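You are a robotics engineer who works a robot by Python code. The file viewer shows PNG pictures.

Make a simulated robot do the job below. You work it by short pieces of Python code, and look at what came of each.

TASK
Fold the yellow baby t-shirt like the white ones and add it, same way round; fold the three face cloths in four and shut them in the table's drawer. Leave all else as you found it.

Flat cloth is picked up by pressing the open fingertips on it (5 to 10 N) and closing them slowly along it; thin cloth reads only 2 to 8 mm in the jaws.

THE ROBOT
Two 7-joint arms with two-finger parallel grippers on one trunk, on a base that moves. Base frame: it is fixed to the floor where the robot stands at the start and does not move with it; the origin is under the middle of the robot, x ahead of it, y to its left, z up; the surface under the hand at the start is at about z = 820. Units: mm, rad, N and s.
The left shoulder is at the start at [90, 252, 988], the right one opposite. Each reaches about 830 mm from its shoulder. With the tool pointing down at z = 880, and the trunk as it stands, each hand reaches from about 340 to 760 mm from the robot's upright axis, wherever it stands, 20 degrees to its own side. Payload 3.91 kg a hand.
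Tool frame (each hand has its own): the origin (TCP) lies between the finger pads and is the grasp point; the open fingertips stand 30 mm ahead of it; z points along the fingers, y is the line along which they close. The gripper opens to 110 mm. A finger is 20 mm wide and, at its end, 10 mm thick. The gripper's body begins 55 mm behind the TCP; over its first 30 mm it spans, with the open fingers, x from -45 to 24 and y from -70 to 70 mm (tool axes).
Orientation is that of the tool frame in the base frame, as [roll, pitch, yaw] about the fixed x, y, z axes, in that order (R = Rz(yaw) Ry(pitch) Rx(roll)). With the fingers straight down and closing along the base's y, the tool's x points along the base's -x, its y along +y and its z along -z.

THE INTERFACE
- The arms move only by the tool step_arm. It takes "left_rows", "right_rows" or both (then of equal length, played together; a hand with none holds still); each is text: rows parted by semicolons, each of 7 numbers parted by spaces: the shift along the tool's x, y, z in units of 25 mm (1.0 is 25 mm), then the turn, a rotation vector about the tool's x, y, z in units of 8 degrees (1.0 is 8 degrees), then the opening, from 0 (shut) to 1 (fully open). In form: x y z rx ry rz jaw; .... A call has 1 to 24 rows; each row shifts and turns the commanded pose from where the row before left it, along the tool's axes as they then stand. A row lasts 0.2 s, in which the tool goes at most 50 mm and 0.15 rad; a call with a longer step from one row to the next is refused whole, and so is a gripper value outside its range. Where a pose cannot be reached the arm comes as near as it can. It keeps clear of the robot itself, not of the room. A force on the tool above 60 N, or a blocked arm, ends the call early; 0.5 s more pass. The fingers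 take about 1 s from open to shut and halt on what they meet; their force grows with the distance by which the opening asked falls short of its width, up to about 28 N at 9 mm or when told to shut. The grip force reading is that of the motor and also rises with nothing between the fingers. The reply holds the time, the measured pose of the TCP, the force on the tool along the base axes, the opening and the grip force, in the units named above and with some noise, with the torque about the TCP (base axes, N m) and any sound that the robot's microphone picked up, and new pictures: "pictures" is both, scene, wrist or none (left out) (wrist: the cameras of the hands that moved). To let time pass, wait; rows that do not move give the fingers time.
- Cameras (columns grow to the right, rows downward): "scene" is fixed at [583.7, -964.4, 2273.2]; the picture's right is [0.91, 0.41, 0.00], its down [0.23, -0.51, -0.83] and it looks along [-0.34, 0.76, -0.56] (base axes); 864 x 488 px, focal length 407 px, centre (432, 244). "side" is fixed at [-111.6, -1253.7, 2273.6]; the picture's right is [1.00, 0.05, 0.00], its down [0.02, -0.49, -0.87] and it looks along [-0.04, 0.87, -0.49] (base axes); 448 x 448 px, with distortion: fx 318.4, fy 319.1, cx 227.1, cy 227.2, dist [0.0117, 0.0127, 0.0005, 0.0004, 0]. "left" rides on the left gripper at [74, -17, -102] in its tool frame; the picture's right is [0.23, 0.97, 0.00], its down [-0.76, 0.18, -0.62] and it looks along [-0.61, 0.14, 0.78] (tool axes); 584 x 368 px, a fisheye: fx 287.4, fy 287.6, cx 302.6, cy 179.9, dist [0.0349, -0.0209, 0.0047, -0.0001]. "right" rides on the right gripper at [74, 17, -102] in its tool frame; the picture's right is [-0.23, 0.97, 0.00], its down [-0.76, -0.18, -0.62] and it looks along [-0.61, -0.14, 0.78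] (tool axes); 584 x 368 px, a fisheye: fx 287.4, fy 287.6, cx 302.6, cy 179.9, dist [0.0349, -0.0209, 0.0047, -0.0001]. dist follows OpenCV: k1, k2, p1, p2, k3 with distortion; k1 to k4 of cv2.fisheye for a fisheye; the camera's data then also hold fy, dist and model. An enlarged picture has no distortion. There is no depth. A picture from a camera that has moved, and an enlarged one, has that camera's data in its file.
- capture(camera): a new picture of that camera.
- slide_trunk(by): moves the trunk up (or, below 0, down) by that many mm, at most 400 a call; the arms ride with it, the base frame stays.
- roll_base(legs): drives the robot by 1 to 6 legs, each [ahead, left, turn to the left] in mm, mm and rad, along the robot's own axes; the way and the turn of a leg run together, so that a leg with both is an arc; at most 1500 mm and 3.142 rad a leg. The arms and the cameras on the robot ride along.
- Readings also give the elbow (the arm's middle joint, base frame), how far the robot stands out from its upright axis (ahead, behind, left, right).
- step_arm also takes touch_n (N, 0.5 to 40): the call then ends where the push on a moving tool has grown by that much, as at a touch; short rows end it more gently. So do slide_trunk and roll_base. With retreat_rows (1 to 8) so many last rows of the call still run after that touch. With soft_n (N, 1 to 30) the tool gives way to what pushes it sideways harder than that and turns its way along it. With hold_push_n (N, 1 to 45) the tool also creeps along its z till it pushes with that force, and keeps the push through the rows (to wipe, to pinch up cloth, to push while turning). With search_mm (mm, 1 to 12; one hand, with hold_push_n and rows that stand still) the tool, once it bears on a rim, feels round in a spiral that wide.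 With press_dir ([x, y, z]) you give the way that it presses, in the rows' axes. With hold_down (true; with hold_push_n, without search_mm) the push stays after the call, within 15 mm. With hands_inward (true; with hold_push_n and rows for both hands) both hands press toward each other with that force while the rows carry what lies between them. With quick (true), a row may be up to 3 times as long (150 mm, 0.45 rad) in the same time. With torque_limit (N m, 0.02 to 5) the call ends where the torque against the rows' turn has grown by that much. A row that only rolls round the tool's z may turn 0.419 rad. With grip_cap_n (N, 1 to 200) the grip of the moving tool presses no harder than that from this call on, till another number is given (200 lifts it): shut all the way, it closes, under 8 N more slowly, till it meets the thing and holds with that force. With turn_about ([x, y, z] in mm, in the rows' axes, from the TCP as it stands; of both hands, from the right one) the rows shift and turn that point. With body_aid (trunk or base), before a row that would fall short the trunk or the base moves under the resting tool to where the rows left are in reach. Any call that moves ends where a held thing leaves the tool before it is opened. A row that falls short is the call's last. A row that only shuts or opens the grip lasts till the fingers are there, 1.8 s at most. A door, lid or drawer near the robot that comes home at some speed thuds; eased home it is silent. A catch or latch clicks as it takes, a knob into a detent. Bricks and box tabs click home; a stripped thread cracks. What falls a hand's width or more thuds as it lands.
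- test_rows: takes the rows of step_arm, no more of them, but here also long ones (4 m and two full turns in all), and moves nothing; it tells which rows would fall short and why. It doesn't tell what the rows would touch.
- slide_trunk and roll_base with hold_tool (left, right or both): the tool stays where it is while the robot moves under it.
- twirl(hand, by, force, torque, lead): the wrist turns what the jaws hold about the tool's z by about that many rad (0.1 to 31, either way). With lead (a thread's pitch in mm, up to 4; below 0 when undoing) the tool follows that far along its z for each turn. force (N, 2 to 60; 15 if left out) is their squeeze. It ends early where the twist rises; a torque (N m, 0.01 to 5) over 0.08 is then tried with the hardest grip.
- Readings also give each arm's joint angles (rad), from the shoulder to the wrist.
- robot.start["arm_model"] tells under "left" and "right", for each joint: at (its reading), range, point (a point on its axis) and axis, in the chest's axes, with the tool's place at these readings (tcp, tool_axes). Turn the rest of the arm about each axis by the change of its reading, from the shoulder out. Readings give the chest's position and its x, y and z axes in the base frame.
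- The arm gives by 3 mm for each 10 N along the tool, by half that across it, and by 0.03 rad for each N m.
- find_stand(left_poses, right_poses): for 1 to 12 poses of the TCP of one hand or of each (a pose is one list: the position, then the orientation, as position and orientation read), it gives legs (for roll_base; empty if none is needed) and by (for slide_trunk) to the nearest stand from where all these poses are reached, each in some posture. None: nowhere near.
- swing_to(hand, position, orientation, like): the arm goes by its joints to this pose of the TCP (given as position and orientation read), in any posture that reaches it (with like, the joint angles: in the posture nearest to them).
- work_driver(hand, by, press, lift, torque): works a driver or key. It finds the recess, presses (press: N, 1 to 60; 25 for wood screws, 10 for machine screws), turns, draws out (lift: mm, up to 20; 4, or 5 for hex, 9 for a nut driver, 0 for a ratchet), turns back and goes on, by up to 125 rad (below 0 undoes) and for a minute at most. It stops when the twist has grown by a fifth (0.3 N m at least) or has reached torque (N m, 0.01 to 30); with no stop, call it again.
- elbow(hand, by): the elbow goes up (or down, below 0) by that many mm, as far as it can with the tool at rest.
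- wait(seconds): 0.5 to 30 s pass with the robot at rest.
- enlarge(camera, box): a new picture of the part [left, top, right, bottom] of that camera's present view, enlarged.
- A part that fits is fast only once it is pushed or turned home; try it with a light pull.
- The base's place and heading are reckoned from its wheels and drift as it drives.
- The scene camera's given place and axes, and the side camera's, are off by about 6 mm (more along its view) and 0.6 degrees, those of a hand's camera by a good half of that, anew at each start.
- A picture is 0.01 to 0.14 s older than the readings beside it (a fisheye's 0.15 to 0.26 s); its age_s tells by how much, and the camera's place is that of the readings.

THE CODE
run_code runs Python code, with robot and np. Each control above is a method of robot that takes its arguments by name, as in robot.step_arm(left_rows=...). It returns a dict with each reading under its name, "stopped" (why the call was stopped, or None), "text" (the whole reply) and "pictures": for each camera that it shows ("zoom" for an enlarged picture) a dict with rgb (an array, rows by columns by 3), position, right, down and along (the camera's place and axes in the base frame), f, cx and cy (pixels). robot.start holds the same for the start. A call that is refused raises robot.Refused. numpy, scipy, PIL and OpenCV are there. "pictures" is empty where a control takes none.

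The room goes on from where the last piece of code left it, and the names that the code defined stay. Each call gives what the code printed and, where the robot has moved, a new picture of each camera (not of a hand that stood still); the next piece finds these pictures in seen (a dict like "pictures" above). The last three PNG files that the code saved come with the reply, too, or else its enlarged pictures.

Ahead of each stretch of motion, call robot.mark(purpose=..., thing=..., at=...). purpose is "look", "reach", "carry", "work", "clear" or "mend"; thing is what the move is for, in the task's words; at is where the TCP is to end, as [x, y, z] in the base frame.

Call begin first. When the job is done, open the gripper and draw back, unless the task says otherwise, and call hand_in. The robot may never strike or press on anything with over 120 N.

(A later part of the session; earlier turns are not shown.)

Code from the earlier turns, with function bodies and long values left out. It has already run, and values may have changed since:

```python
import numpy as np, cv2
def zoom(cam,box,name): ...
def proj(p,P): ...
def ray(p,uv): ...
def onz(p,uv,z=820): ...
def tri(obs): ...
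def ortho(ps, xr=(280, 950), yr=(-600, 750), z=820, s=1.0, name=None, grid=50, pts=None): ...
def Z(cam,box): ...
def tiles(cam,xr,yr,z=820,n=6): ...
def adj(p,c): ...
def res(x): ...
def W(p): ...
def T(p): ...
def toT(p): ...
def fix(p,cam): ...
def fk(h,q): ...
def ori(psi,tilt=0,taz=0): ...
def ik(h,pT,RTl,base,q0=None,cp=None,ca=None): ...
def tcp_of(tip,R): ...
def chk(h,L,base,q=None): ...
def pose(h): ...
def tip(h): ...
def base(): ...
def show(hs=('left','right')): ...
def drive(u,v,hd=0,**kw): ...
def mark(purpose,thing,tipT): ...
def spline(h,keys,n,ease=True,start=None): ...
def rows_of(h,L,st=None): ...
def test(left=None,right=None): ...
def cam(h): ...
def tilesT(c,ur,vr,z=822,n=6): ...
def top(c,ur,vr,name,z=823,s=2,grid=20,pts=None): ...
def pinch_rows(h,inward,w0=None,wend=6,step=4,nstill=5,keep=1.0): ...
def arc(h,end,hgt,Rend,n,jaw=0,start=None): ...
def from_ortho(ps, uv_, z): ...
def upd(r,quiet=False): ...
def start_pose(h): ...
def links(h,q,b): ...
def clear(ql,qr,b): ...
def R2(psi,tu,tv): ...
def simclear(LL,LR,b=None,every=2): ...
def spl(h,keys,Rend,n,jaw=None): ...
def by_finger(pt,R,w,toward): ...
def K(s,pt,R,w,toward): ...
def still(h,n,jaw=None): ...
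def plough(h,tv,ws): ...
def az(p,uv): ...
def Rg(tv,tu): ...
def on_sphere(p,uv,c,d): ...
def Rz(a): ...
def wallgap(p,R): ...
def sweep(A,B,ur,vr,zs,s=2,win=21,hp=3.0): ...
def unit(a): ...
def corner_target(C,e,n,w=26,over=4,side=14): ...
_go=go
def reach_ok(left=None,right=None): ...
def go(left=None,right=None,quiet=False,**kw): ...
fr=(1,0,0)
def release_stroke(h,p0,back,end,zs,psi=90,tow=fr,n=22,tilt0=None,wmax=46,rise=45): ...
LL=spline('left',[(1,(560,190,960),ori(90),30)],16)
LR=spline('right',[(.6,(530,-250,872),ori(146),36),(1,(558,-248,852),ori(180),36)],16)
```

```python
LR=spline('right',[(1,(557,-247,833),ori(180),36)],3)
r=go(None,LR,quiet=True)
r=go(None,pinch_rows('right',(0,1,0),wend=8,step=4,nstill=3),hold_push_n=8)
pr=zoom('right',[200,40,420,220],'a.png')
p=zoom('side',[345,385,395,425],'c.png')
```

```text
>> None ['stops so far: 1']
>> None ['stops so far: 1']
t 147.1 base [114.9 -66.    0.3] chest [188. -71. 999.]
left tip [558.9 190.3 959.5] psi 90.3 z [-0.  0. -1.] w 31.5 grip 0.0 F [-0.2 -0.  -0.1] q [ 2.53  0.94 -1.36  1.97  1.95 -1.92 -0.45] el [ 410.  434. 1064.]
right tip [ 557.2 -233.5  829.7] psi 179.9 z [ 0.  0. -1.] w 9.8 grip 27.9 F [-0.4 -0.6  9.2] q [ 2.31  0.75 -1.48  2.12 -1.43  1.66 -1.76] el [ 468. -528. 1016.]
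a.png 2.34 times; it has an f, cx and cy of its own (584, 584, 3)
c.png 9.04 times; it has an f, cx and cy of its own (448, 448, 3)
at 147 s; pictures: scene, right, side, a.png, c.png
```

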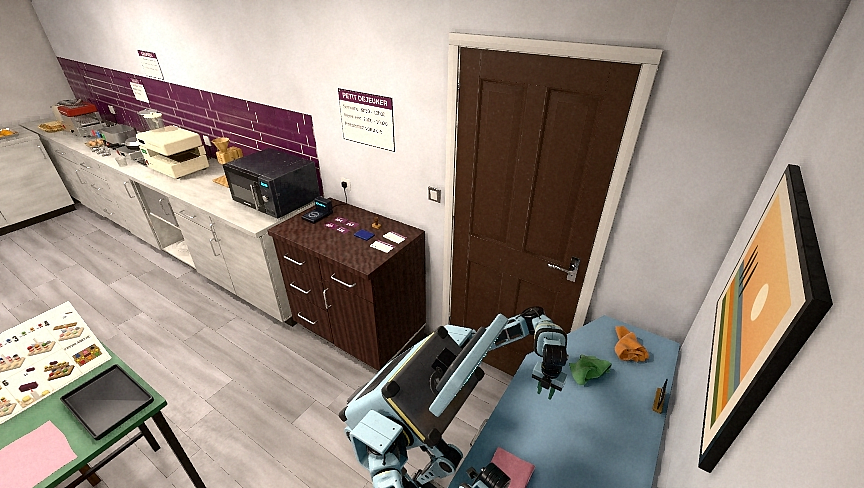

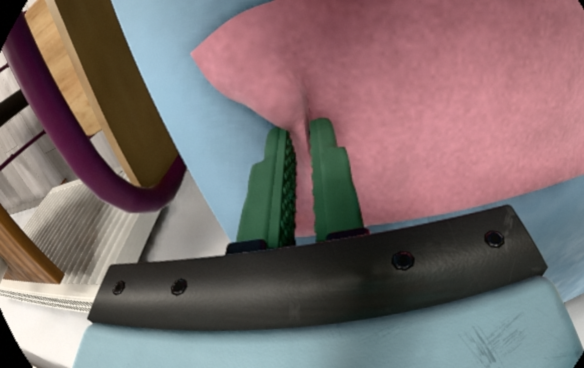

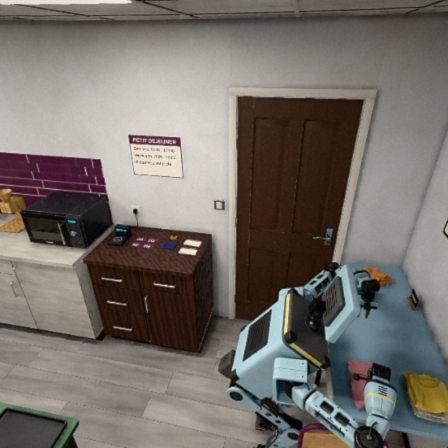

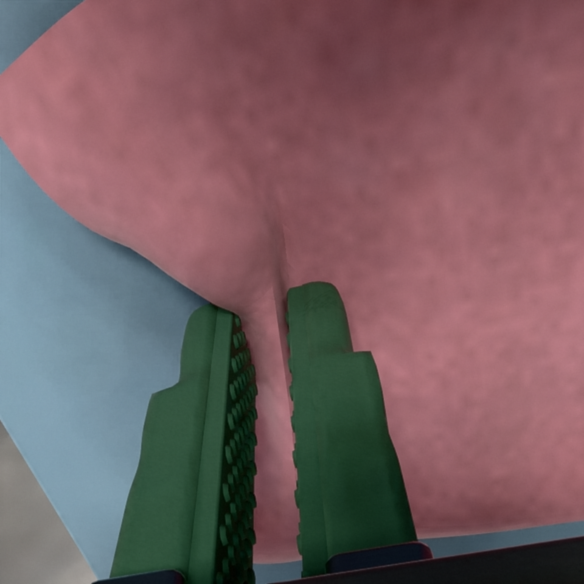

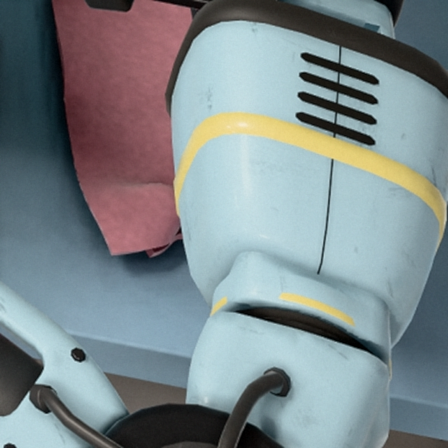

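```python
LR=arc('right',(555,-54,852),58,R2(180,0,-20),16)
mark('work','pink face cloth',(555,-54,852))
r=go(None,LR)
pr=top('right',(460,660),(-180,20),'a.png',s=3.5,z=834,grid=10)
p=zoom('side',[335,345,405,415],'b.png')
p=zoom('left',[180,170,360,260],'c.png')
```

```text
>> None ['stops so far: 1']
t 151.0 base [114.9 -66.    0.3] chest [ 189.  -71. 1000.]
left tip [559.4 190.2 959.4] psi 90.4 z [-0.  0. -1.] w 31.5 grip 0.0 F [-0.1  0.2  0. ] q [ 2.53  0.94 -1.36  1.97  1.95 -1.92 -0.45] el [ 410.  434. 1065.]
right tip [555.1 -53.7 852.8] psi 179.9 z [-0.   -0.35 -0.94] w 8.5 grip 24.5 F [-0.  -0.3  0.2] q [ 2.52 -0.02 -1.69  1.57 -1.26  1.8  -1.58] el [ 522. -284. 1087.]
b.png 6.45 times; it has an f, cx and cy of its own (448, 448, 3)
c.png 3.03 times; it has an f, cx and cy of its own (584, 584, 3)
at 151 s; pictures: scene, right, side, a.png, b.png, c.png
```

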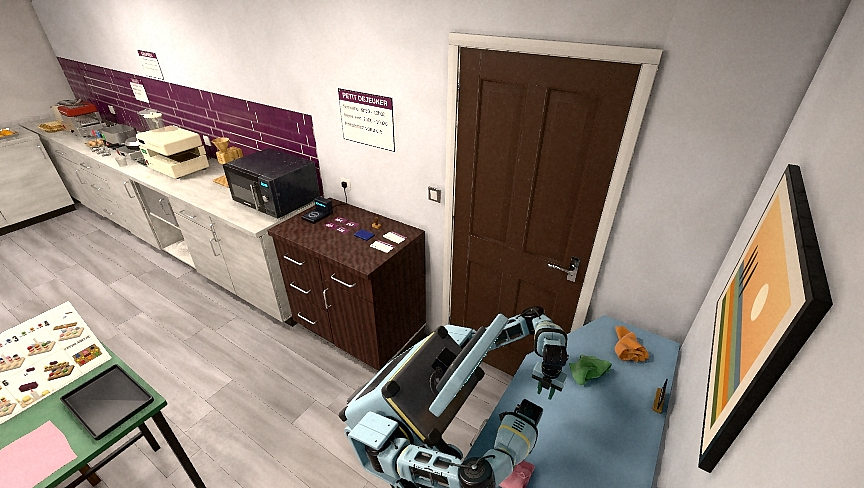

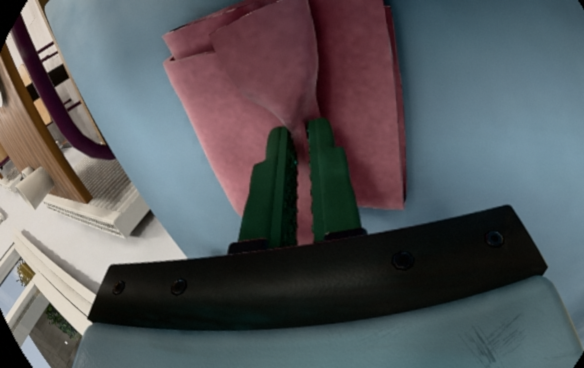

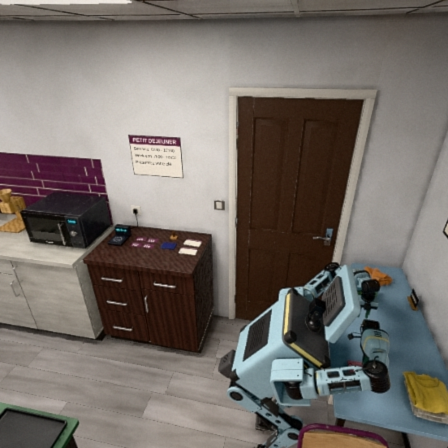

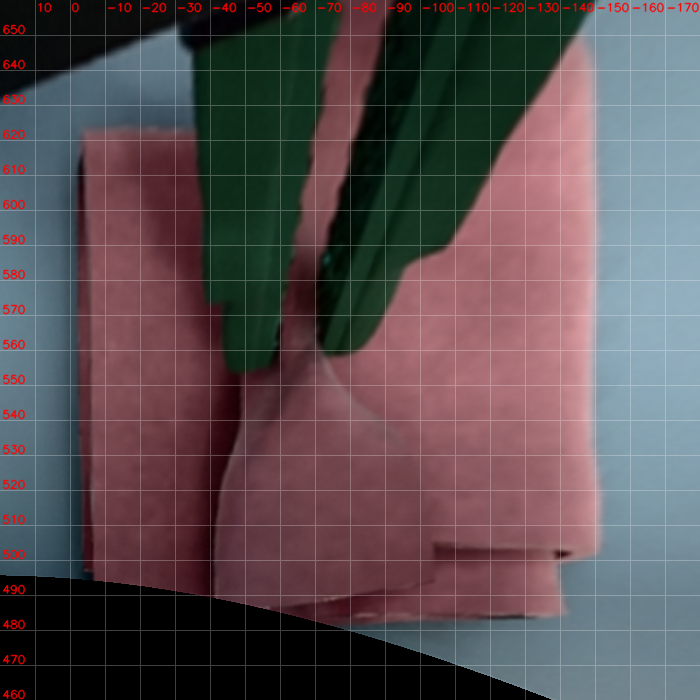

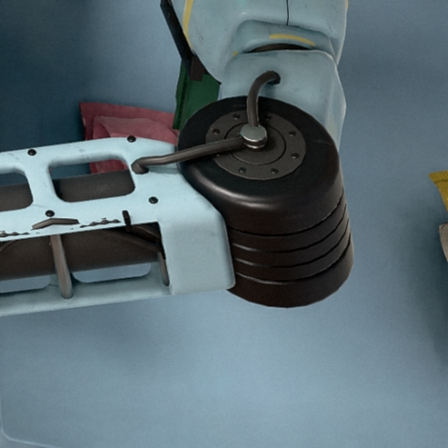

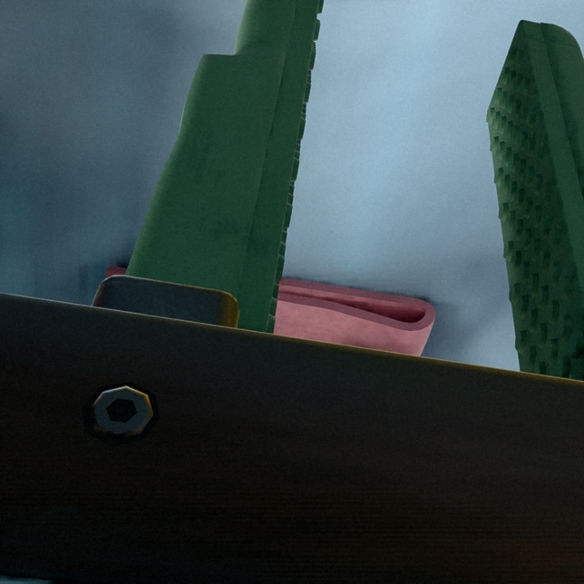

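```python
LR=release_stroke('right',(555,-50,849),(555,-82),(555,-2),844,psi=180,tow=(0,-1,0),n=20,tilt0=R2(180,0,-12),wmax=44,rise=40)
r=go(None,LR)
pr=top('right',(460,660),(-180,20),'a.png',s=3.5,z=836,grid=10)
p=zoom('scene',[480,430,560,488],'b.png')
p=zoom('left',[180,170,360,260],'c.png')
```

```text
>> None ['stops so far: 1']
t 155.4 base [114.9 -66.    0.3] chest [ 189.  -71. 1000.]
left tip [559.2 190.4 959.3] psi 90.4 z [-0.  0. -1.] w 31.5 grip 0.1 F [-0.3  0.2 -0.3] q [ 2.53  0.94 -1.36  1.97  1.95 -1.92 -0.45] el [ 410.  434. 1064.]
right tip [555.2  17.5 884.8] psi 179.8 z [-0.   -0.01 -1.  ] w 38.4 grip 0.2 F [-0.1  0.1 -0.1] q [ 2.51 -0.01 -1.55  1.53 -1.27  1.61 -1.58] el [ 523. -288. 1087.]
b.png 8.41 times; it has an f, cx and cy of its own (488, 864, 3)
c.png 3.03 times; it has an f, cx and cy of its own (584, 584, 3)
at 155 s; pictures: scene, right, side, a.png, b.png, c.png
```

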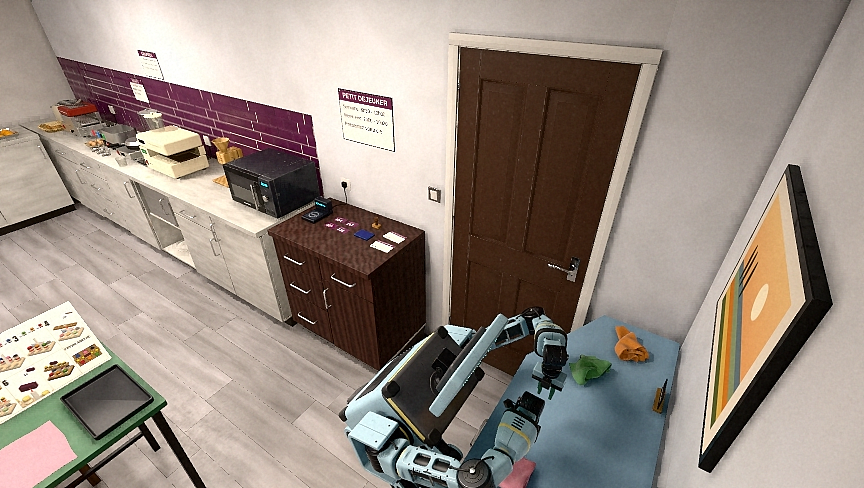

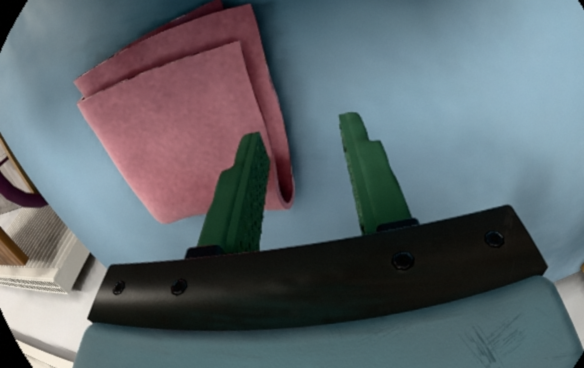

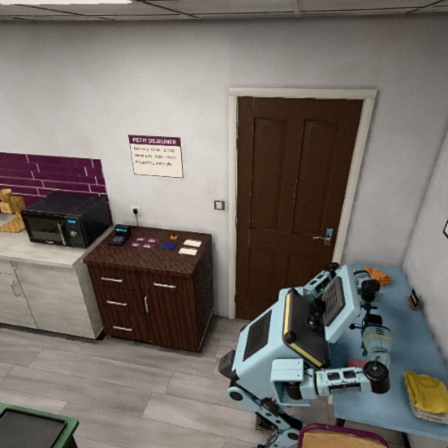

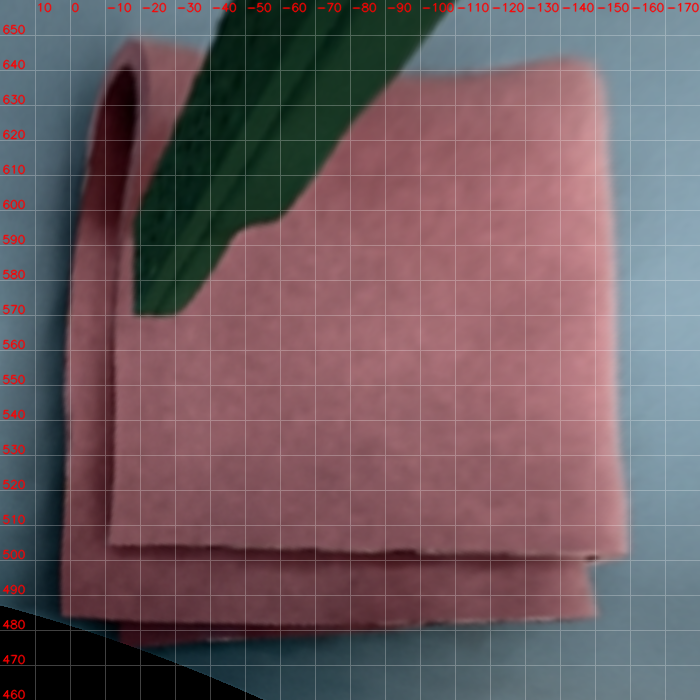

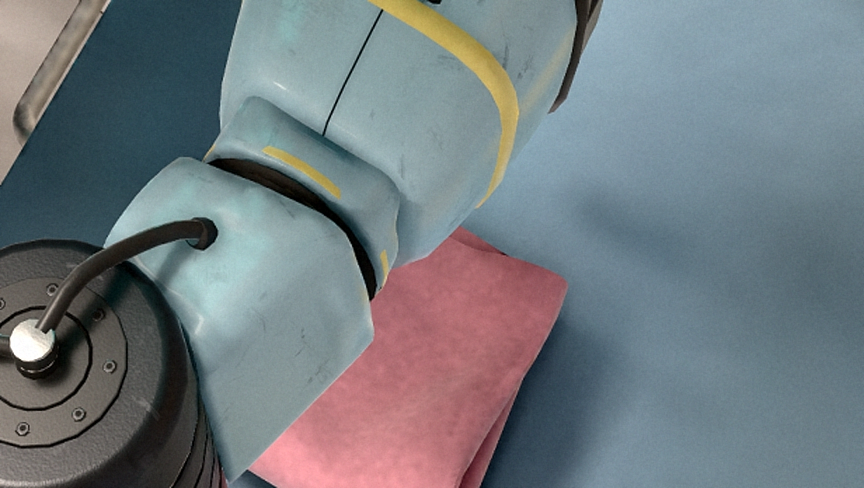

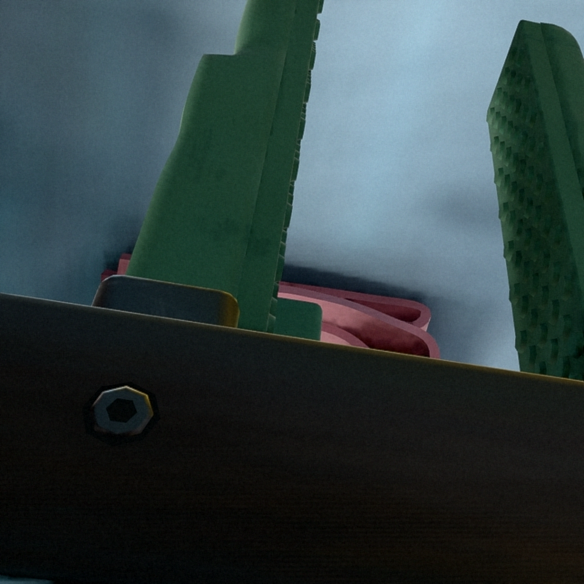

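```python
g1=fix(zoom('scene',[562,348,620,392],'a.png'),'scene')
g2=fix(zoom('side',[350,280,386,314],'b.png'),'side')
o1=fix(zoom('scene',[604,320,660,368],'c.png'),'scene')
```

```text
a.png 11.09 times; it has an f, cx and cy of its own (488, 864, 3)
b.png 12.52 times; it has an f, cx and cy of its own (448, 448, 3)
c.png 10.17 times; it has an f, cx and cy of its own (488, 864, 3)
at 155 s; pictures: a.png, b.png, c.png
```

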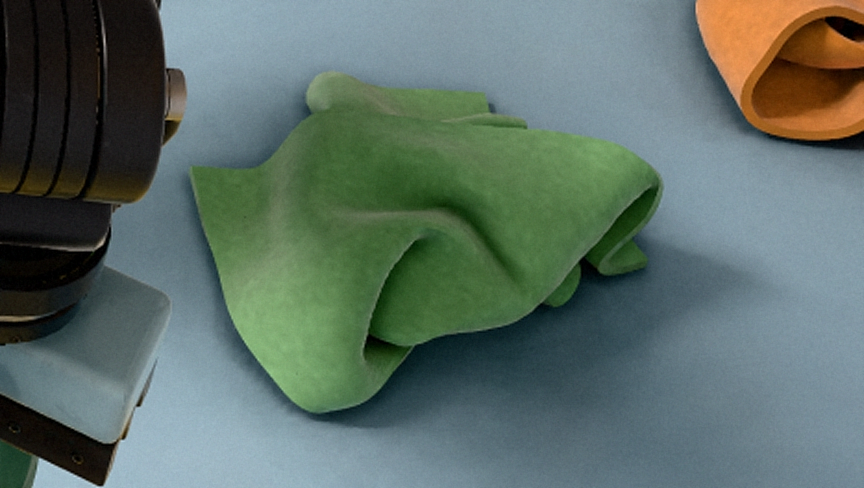

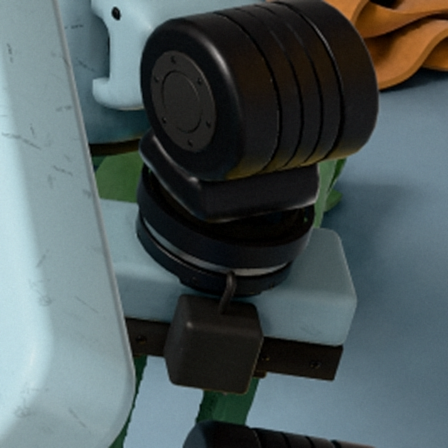

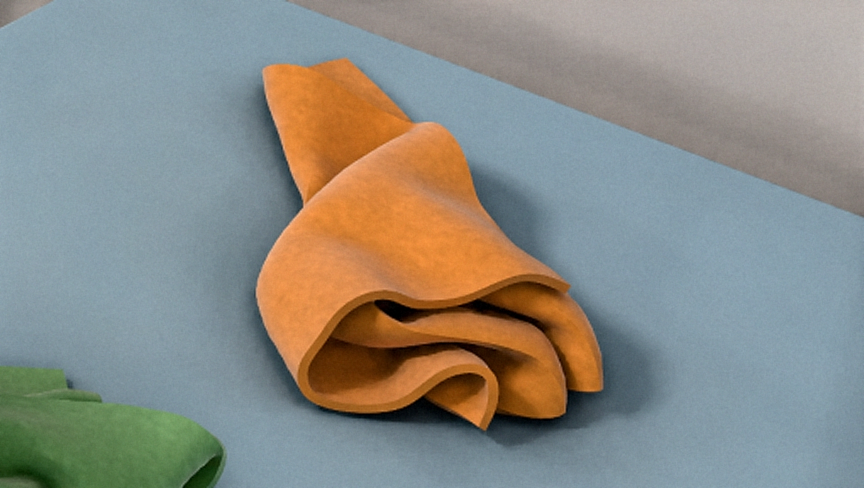

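```python
mark('reach','green face cloth',(565,556,960))
r=drive(120,300,0)
pl=top('left',(520,820),(400,700),'a.png',s=2.6,z=826)
zl=toT(zoom('left',[270,0,520,200],'b.png')); zr=toT(zoom('right',[330,60,584,260],'c.png'))
```

```text
>> None ['stops so far: 1']
t 159.0 base [121.4 294.1  -0.2] chest [ 194.  296. 1000.]
left tip [566.3 555.3 959.1] psi 90.0 z [-0. -0. -1.] w 31.5 grip 0.0 F [0.2 0.3 0. ] q [ 2.53  0.94 -1.36  1.97  1.95 -1.92 -0.45] el [ 417.  799. 1064.]
right tip [560.9 382.5 884.9] psi 179.6 z [-0.   -0.01 -1.  ] w 38.4 grip 0.0 F [-0.1  0.2 -0.3] q [ 2.51 -0.01 -1.55  1.53 -1.27  1.61 -1.58] el [ 526.   77. 1087.]
b.png 1.64 times; it has an f, cx and cy of its own (584, 584, 3)
c.png 1.37 times; it has an f, cx and cy of its own (584, 584, 3)
at 159 s; pictures: scene, right, left, side, a.png, b.png, c.png
```

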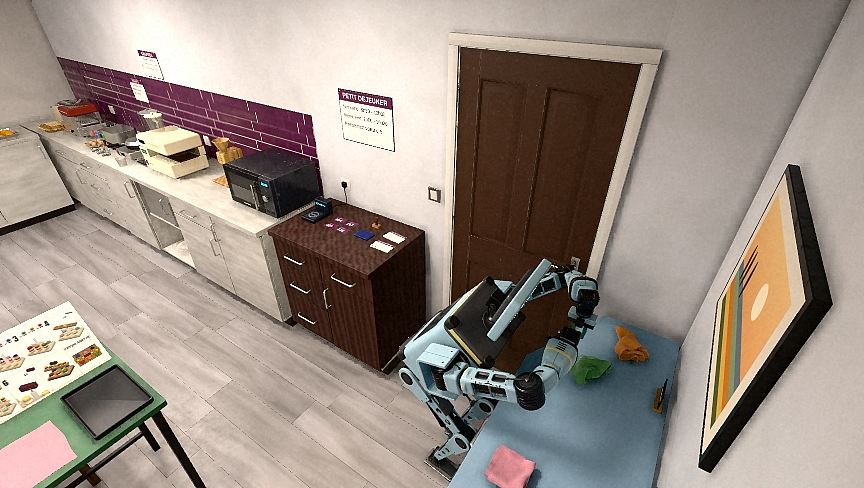

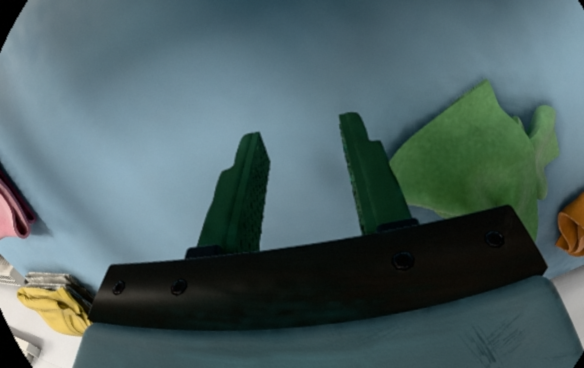

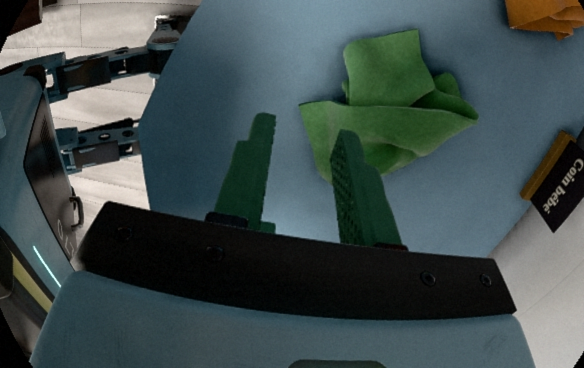

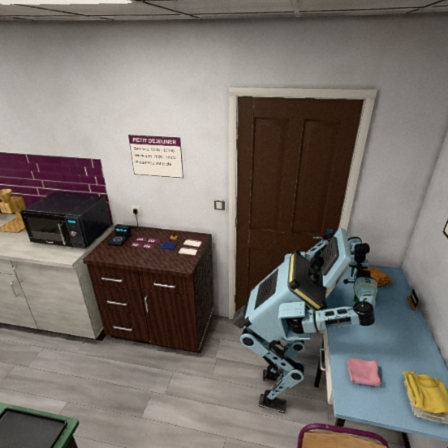

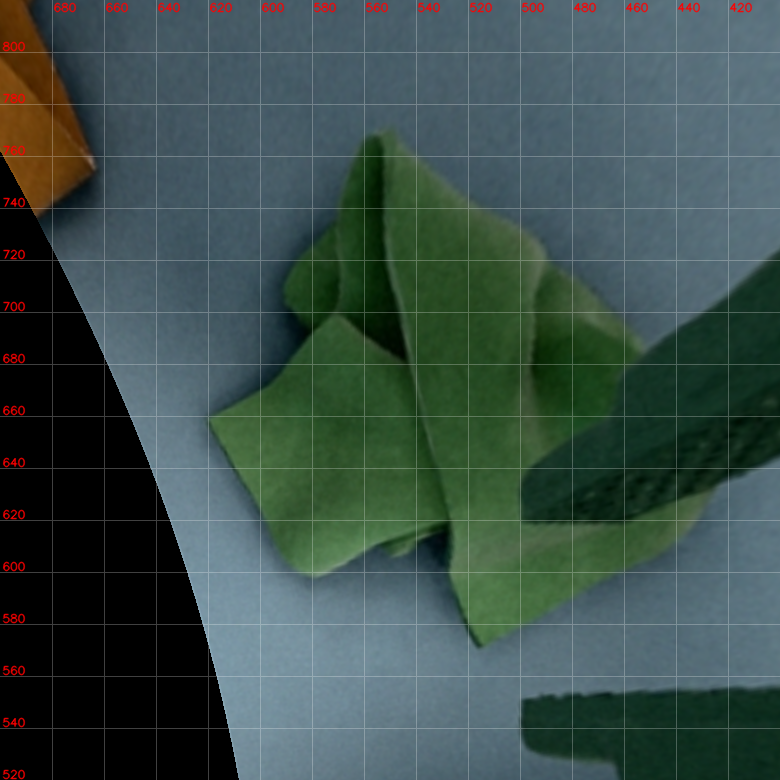

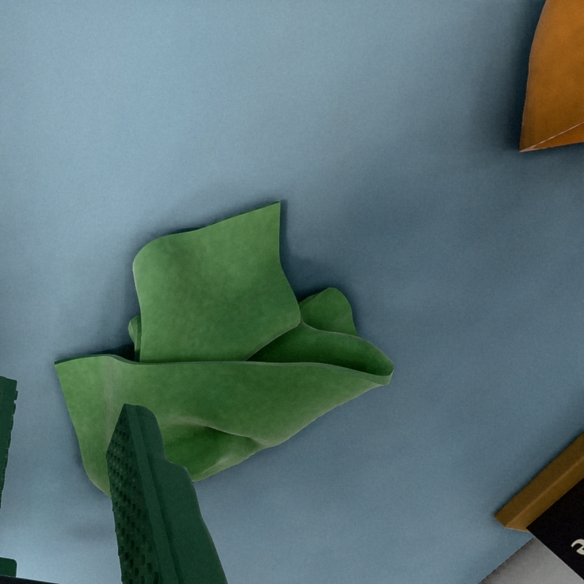

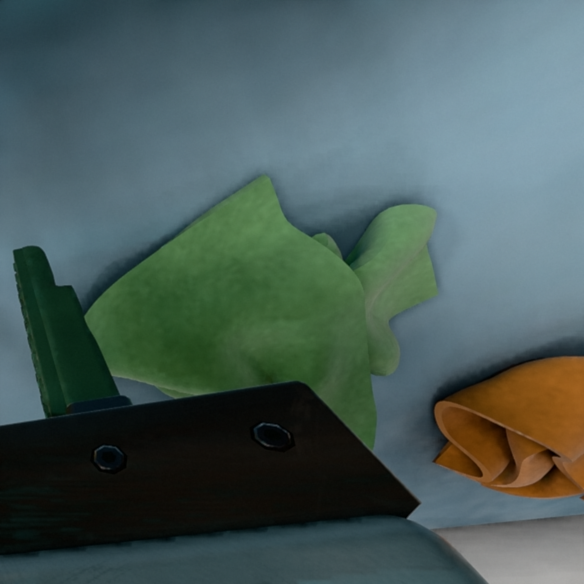

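```python
dG=unit((.943,-.332)); cG=np.array([572,515.])+dG*22.5
LL=spline('left',[(1,(*cG,862),ori(70.6),26)],15)
LR=spline('right',[(.3,(555,330,925),ori(155),36),(1,(540,90,960),ori(90),28)],15)
mark('reach','green face cloth',(*cG,824))
r=go(LL,LR)
pl=top('left',(540,680),(440,580),'a.png',s=5,z=826,grid=10)
zl=toT(zoom('left',[240,20,480,220],'b.png'))
```

```text
>> None ['stops so far: 1']
t 162.6 base [121.4 293.8  -0.2] chest [ 194.  295. 1000.]
left tip [592.5 507.2 862. ] psi 70.5 z [ 0.  0. -1.] w 25.5 grip 0.0 F [-0.1  0.3 -0.4] q [ 2.34  0.84 -1.44  2.    1.75 -1.74 -0.73] el [ 451.  775. 1024.]
right tip [539.2  88.7 959.5] psi 89.9 z [-0.  0. -1.] w 29.2 grip 0.2 F [ 0.2  0.2 -0.1] q [ 2.76  0.85 -1.61  2.05 -1.06  1.73 -0.34] el [ 415. -187. 1115.]
b.png 1.96 times; it has an f, cx and cy of its own (584, 584, 3)
at 163 s; pictures: scene, right, left, side, a.png, b.png
```

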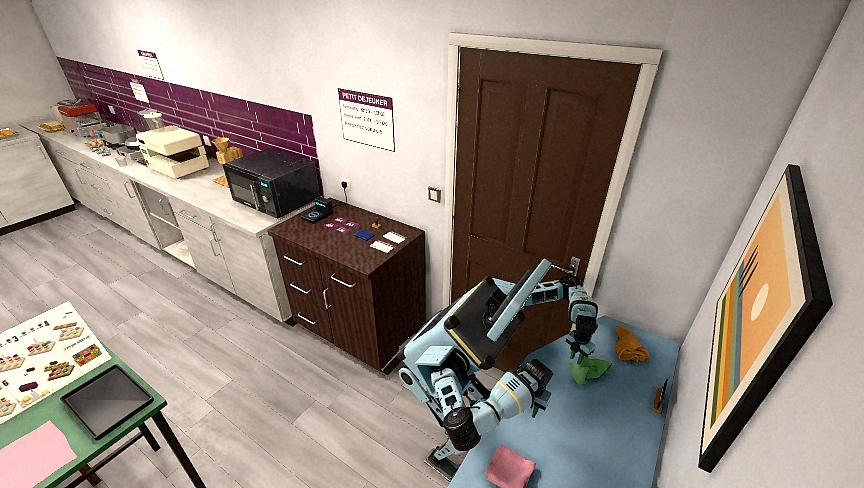

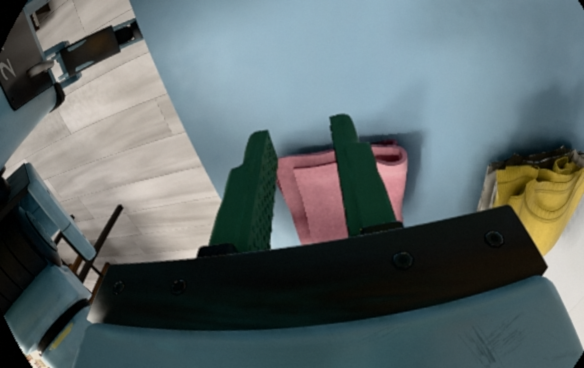

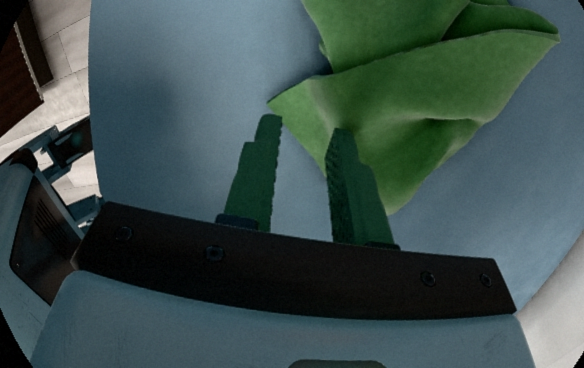

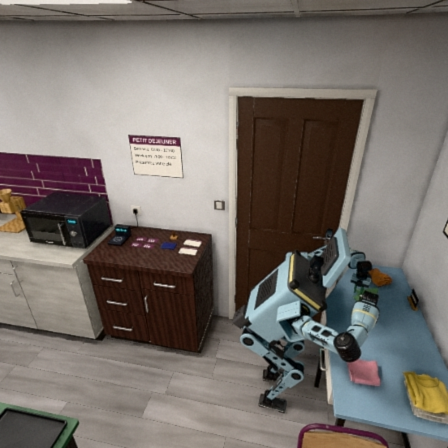

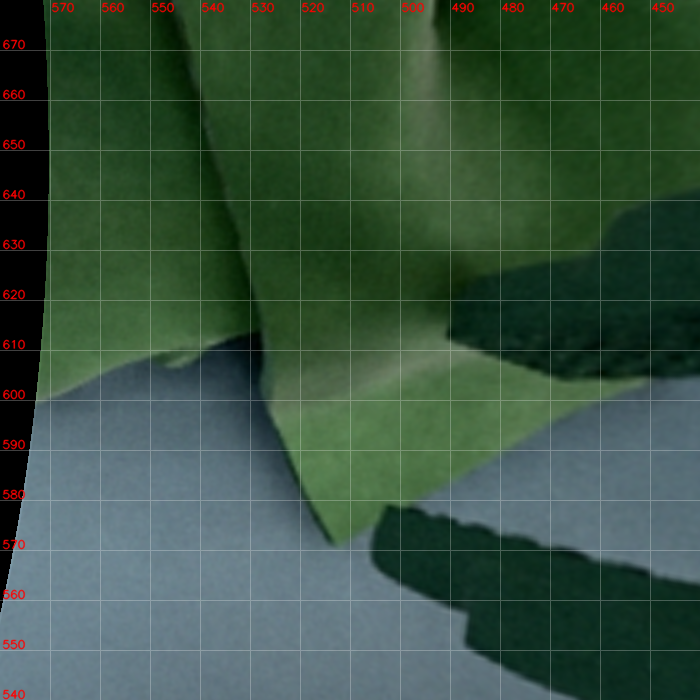

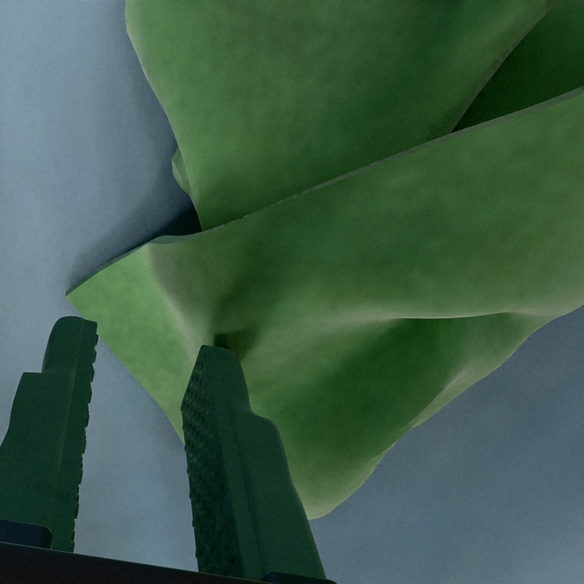

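```python
cG=np.array([571.5,512.])+dG*19.5
LL=spline('left',[(.6,(*(cG-dG*3),840),ori(70.6),25),(1,(*cG,828),ori(70.6),25)],6)
r=go(LL,None,quiet=True)
r=go(pinch_rows('left',(*dG,0),wend=6,step=3.8,nstill=3),None,hold_push_n=7)
zl=toT(zoom('left',[220,40,420,200],'b.png'))
p=zoom('scene',[556,348,614,392],'a.png')
```

```text
>> None ['stops so far: 1']
>> None ['stops so far: 1']
t 166.6 base [121.4 293.7  -0.2] chest [ 193.  295. 1000.]
left tip [598.1 501.4 824.3] psi 70.4 z [ 0. -0. -1.] w 0.0 grip 22.1 F [-1.8  0.7  6.9] q [ 2.26  0.83 -1.46  2.01  1.67 -1.69 -0.73] el [ 456.  774. 1005.]
right tip [538.7  88.6 959.8] psi 90.0 z [-0.  0. -1.] w 29.2 grip 0.1 F [-0.   0.3 -0.1] q [ 2.76  0.85 -1.61  2.05 -1.06  1.73 -0.34] el [ 415. -187. 1115.]
b.png 2.58 times; it has an f, cx and cy of its own (584, 584, 3)
a.png 11.09 times; it has an f, cx and cy of its own (488, 864, 3)
at 167 s; pictures: scene, left, side, b.png, a.png
```

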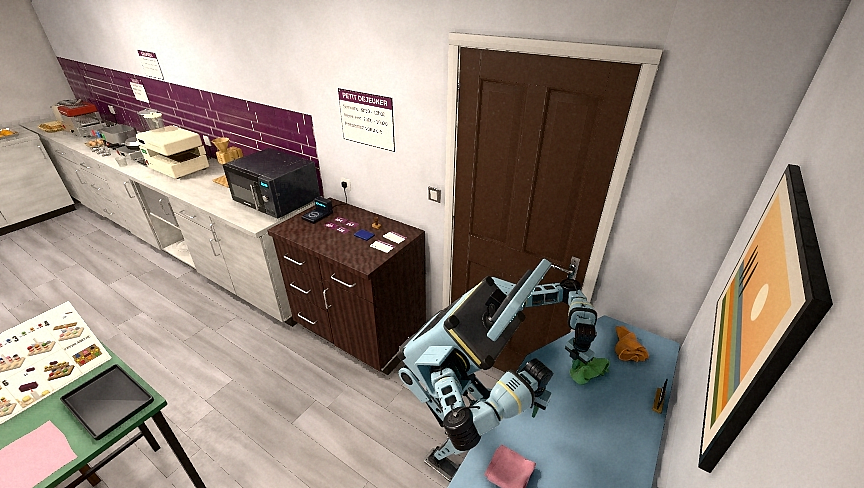

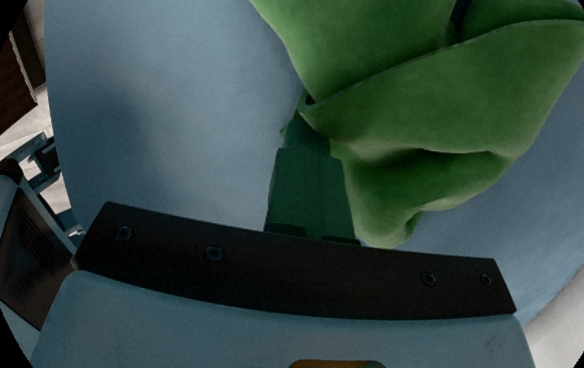

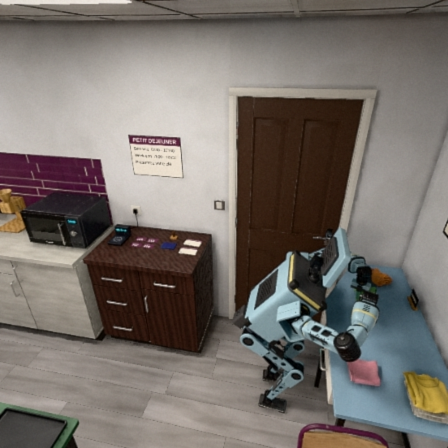

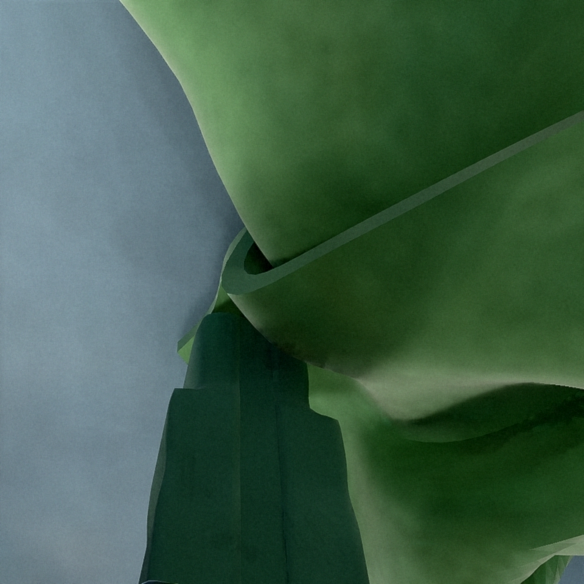

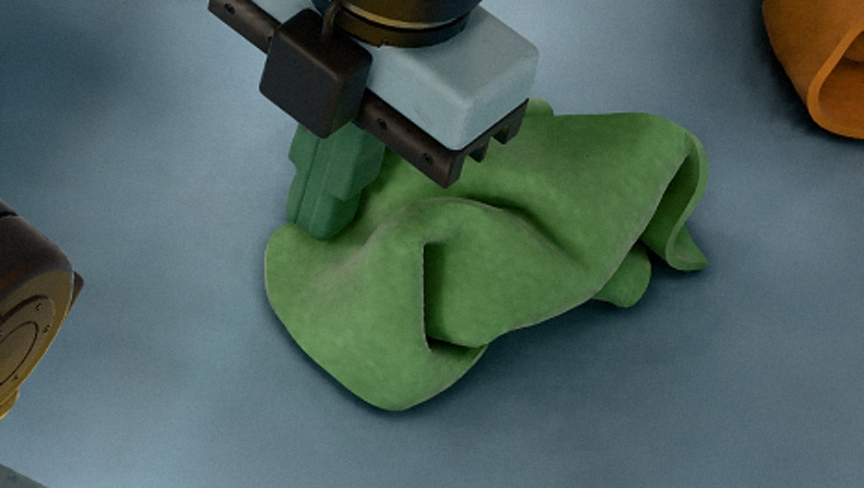

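```python
mark('mend','green face cloth',(590,504,865))
LL=spline('left',[(.4,(597,502,842),None,0),(1,(585,506,866),None,34)],7)
r=go(LL,None)
pl=top('left',(540,680),(440,580),'a.png',s=5,z=826,grid=10)
zl=toT(zoom('left',[240,20,480,220],'b.png'))
g1=fix(zoom('scene',[556,348,614,392],'c.png'),'scene')
```

```text
>> None ['stops so far: 1']
t 168.5 base [121.5 293.7  -0.2] chest [ 194.  295. 1000.]
left tip [585.6 506.7 866.3] psi 70.5 z [ 0.01  0.   -1.  ] w 34.1 grip 0.0 F [-0.5 -0.3 -0.2] q [ 2.33  0.85 -1.4   2.03  1.75 -1.76 -0.7 ] el [ 450.  777. 1022.]
right tip [539.2  88.7 959.7] psi 90.0 z [-0.  0. -1.] w 29.2 grip 0.0 F [ 0.   0.4 -0.2] q [ 2.76  0.85 -1.61  2.05 -1.06  1.73 -0.34] el [ 415. -187. 1115.]
b.png 1.96 times; it has an f, cx and cy of its own (584, 584, 3)
c.png 11.09 times; it has an f, cx and cy of its own (488, 864, 3)
at 168 s; pictures: scene, left, side, a.png, b.png, c.png
```

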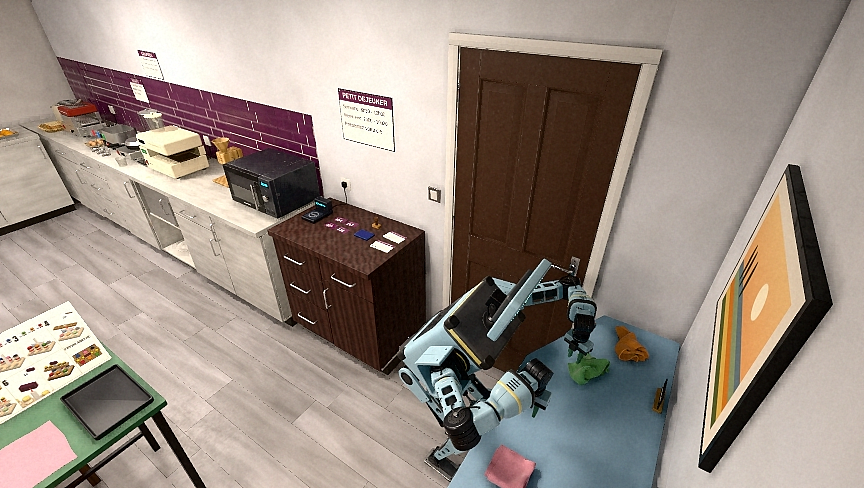

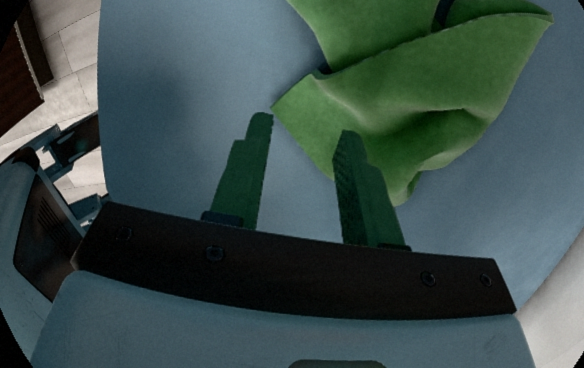

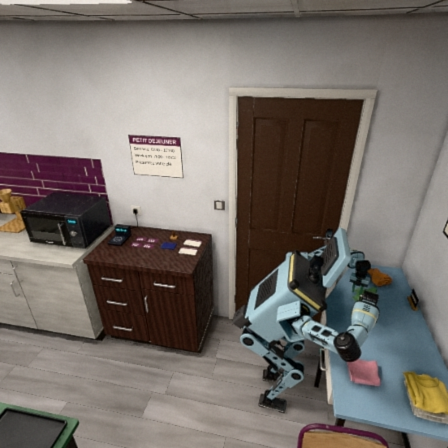

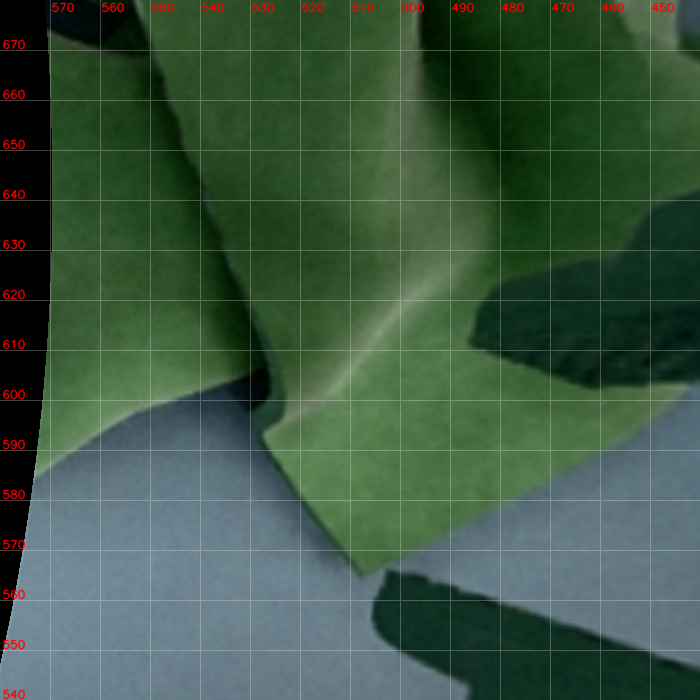

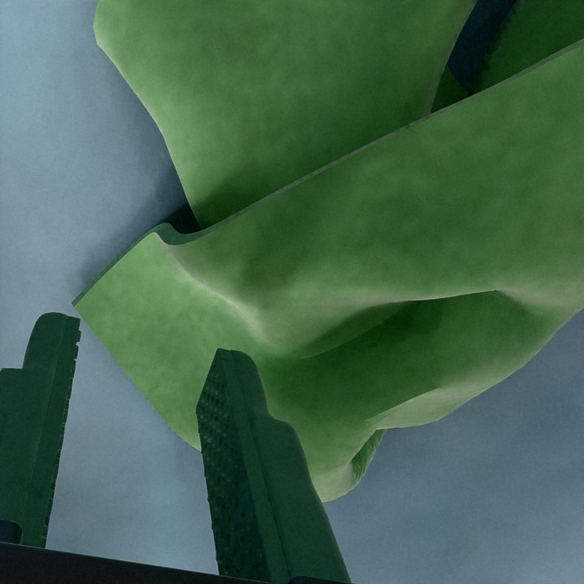

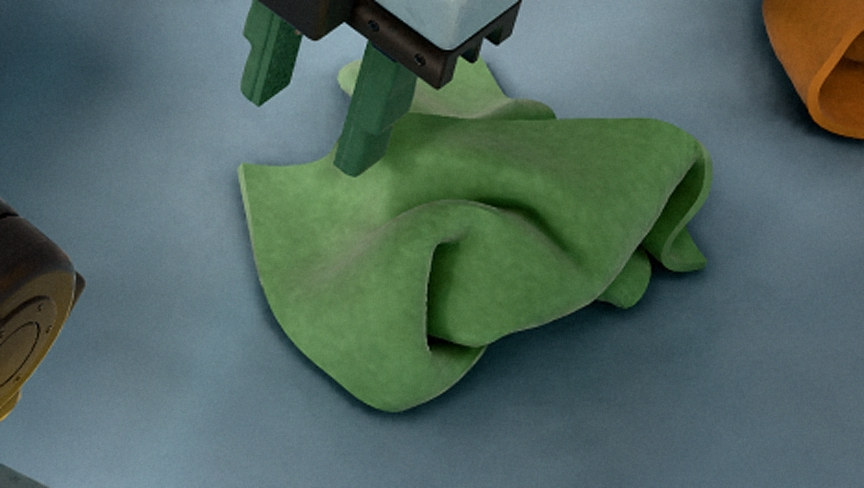

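```python
e1=unit((.82,.57)); n1=unit((.57,-.82))
cG=corner_target((565,507),e1,n1,w=32,over=6,side=14)
LL=spline('left',[(.7,(*cG,842),ori(35),32),(1,(*cG,828),ori(35),32)],9)
mark('reach','green face cloth',(*cG,824))
r=go(LL,None,quiet=True)
r=go(pinch_rows('left',(*n1,0),wend=6,step=3.7,nstill=3),None,hold_push_n=8)
zl=toT(zoom('left',[220,40,420,200],'b.png'))
p=zoom('scene',[556,348,614,392],'a.png')
```

```text
>> None ['stops so far: 1']
>> None ['stops so far: 1']
t 178.1 base [121.5 293.7  -0.2] chest [ 193.  295. 1000.]
left tip [596.2 486.5 824.9] psi 35.0 z [-0.  0. -1.] w 6.0 grip 4.5 F [-0.3  1.5  9.1] q [ 2.22  0.79 -1.42  2.    1.66 -1.72 -1.31] el [466. 761. 997.]
right tip [538.7  88.6 959.9] psi 90.0 z [-0.  0. -1.] w 29.2 grip 0.0 F [-0.1  0.2 -0.1] q [ 2.76  0.85 -1.61  2.05 -1.06  1.73 -0.34] el [ 415. -187. 1115.]
b.png 2.58 times; it has an f, cx and cy of its own (584, 584, 3)
a.png 11.09 times; it has an f, cx and cy of its own (488, 864, 3)
at 178 s; pictures: scene, left, side, b.png, a.png
```

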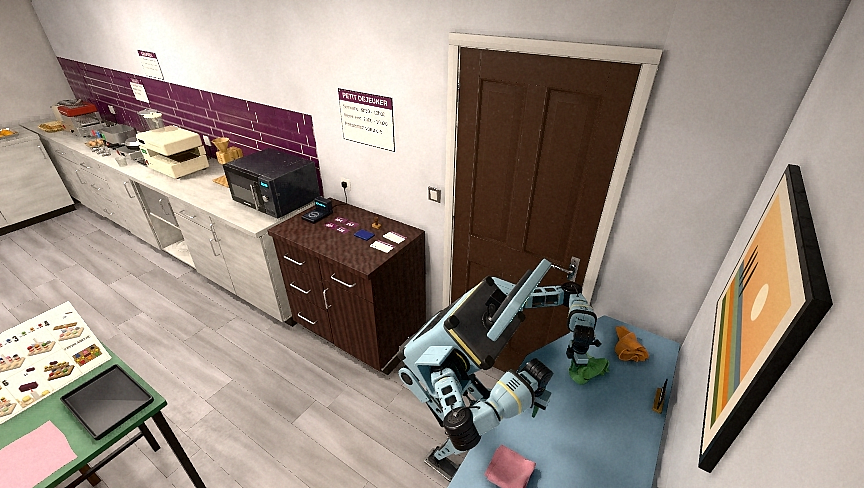

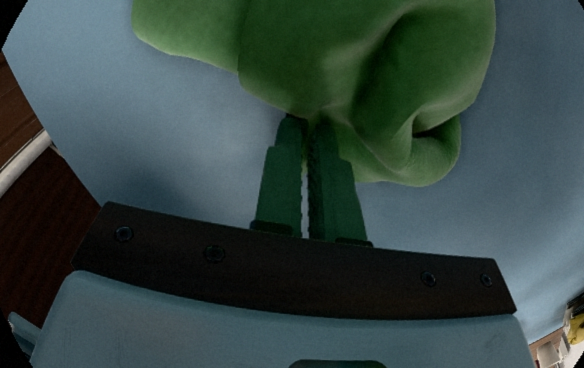

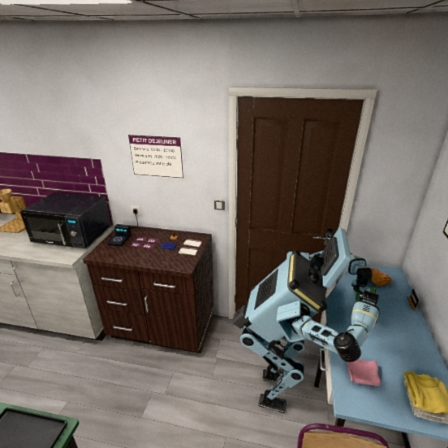

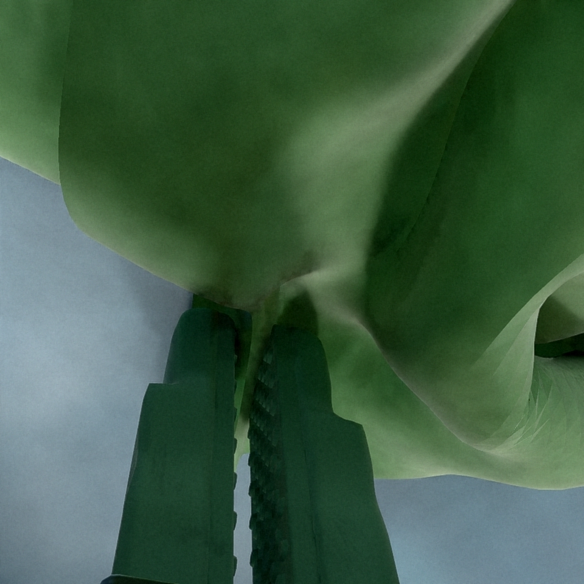

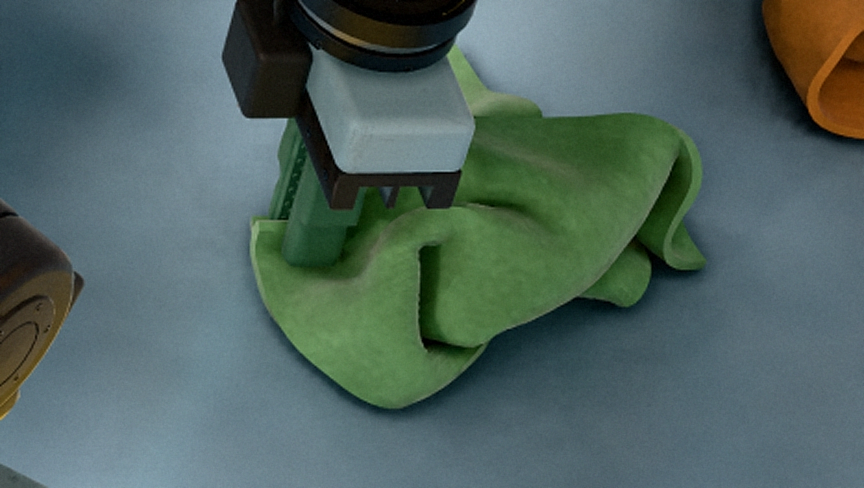

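```python
t0=tip('left')
LL=still('left',2,0)+spl('left',[(.3,(602,480,935),None,0),(.65,(615,400,1085),None,0),(1,(625,235,1165),None,0)],R2(80,18,-30),20)
print(reach_ok(LL,None))
mark('work','green face cloth',(625,235,1165))
r=go(LL,None)
p=zoom('scene',[520,310,640,440],'a.png')
p=zoom('side',[335,260,415,360],'b.png')
zl=toT(zoom('left',[150,0,450,230],'c.png'))
```

```text
(True, 'every row is in reach')
>> None ['stops so far: 1']
t 183.0 base [121.4 293.7  -0.2] chest [194. 295. 999.]
left tip [ 627.6  234.3 1165. ] psi 79.4 z [ 0.31 -0.48 -0.82] w 5.6 grip 3.6 F [-0.3 -0.1 -0.4] q [ 2.74  0.18 -1.15  1.32  1.82 -1.59 -0.33] el [ 491.  580. 1167.]
right tip [539.2  88.9 959.8] psi 90.0 z [-0.  0. -1.] w 29.2 grip 0.0 F [-0.1  0.3  0.2] q [ 2.77  0.85 -1.61  2.05 -1.06  1.73 -0.34] el [ 416. -187. 1115.]
a.png 3.75 times; it has an f, cx and cy of its own (488, 864, 3)
b.png 4.51 times; it has an f, cx and cy of its own (448, 448, 3)
c.png 1.53 times; it has an f, cx and cy of its own (584, 584, 3)
at 185 s; pictures: scene, left, side, a.png, b.png, c.png
```

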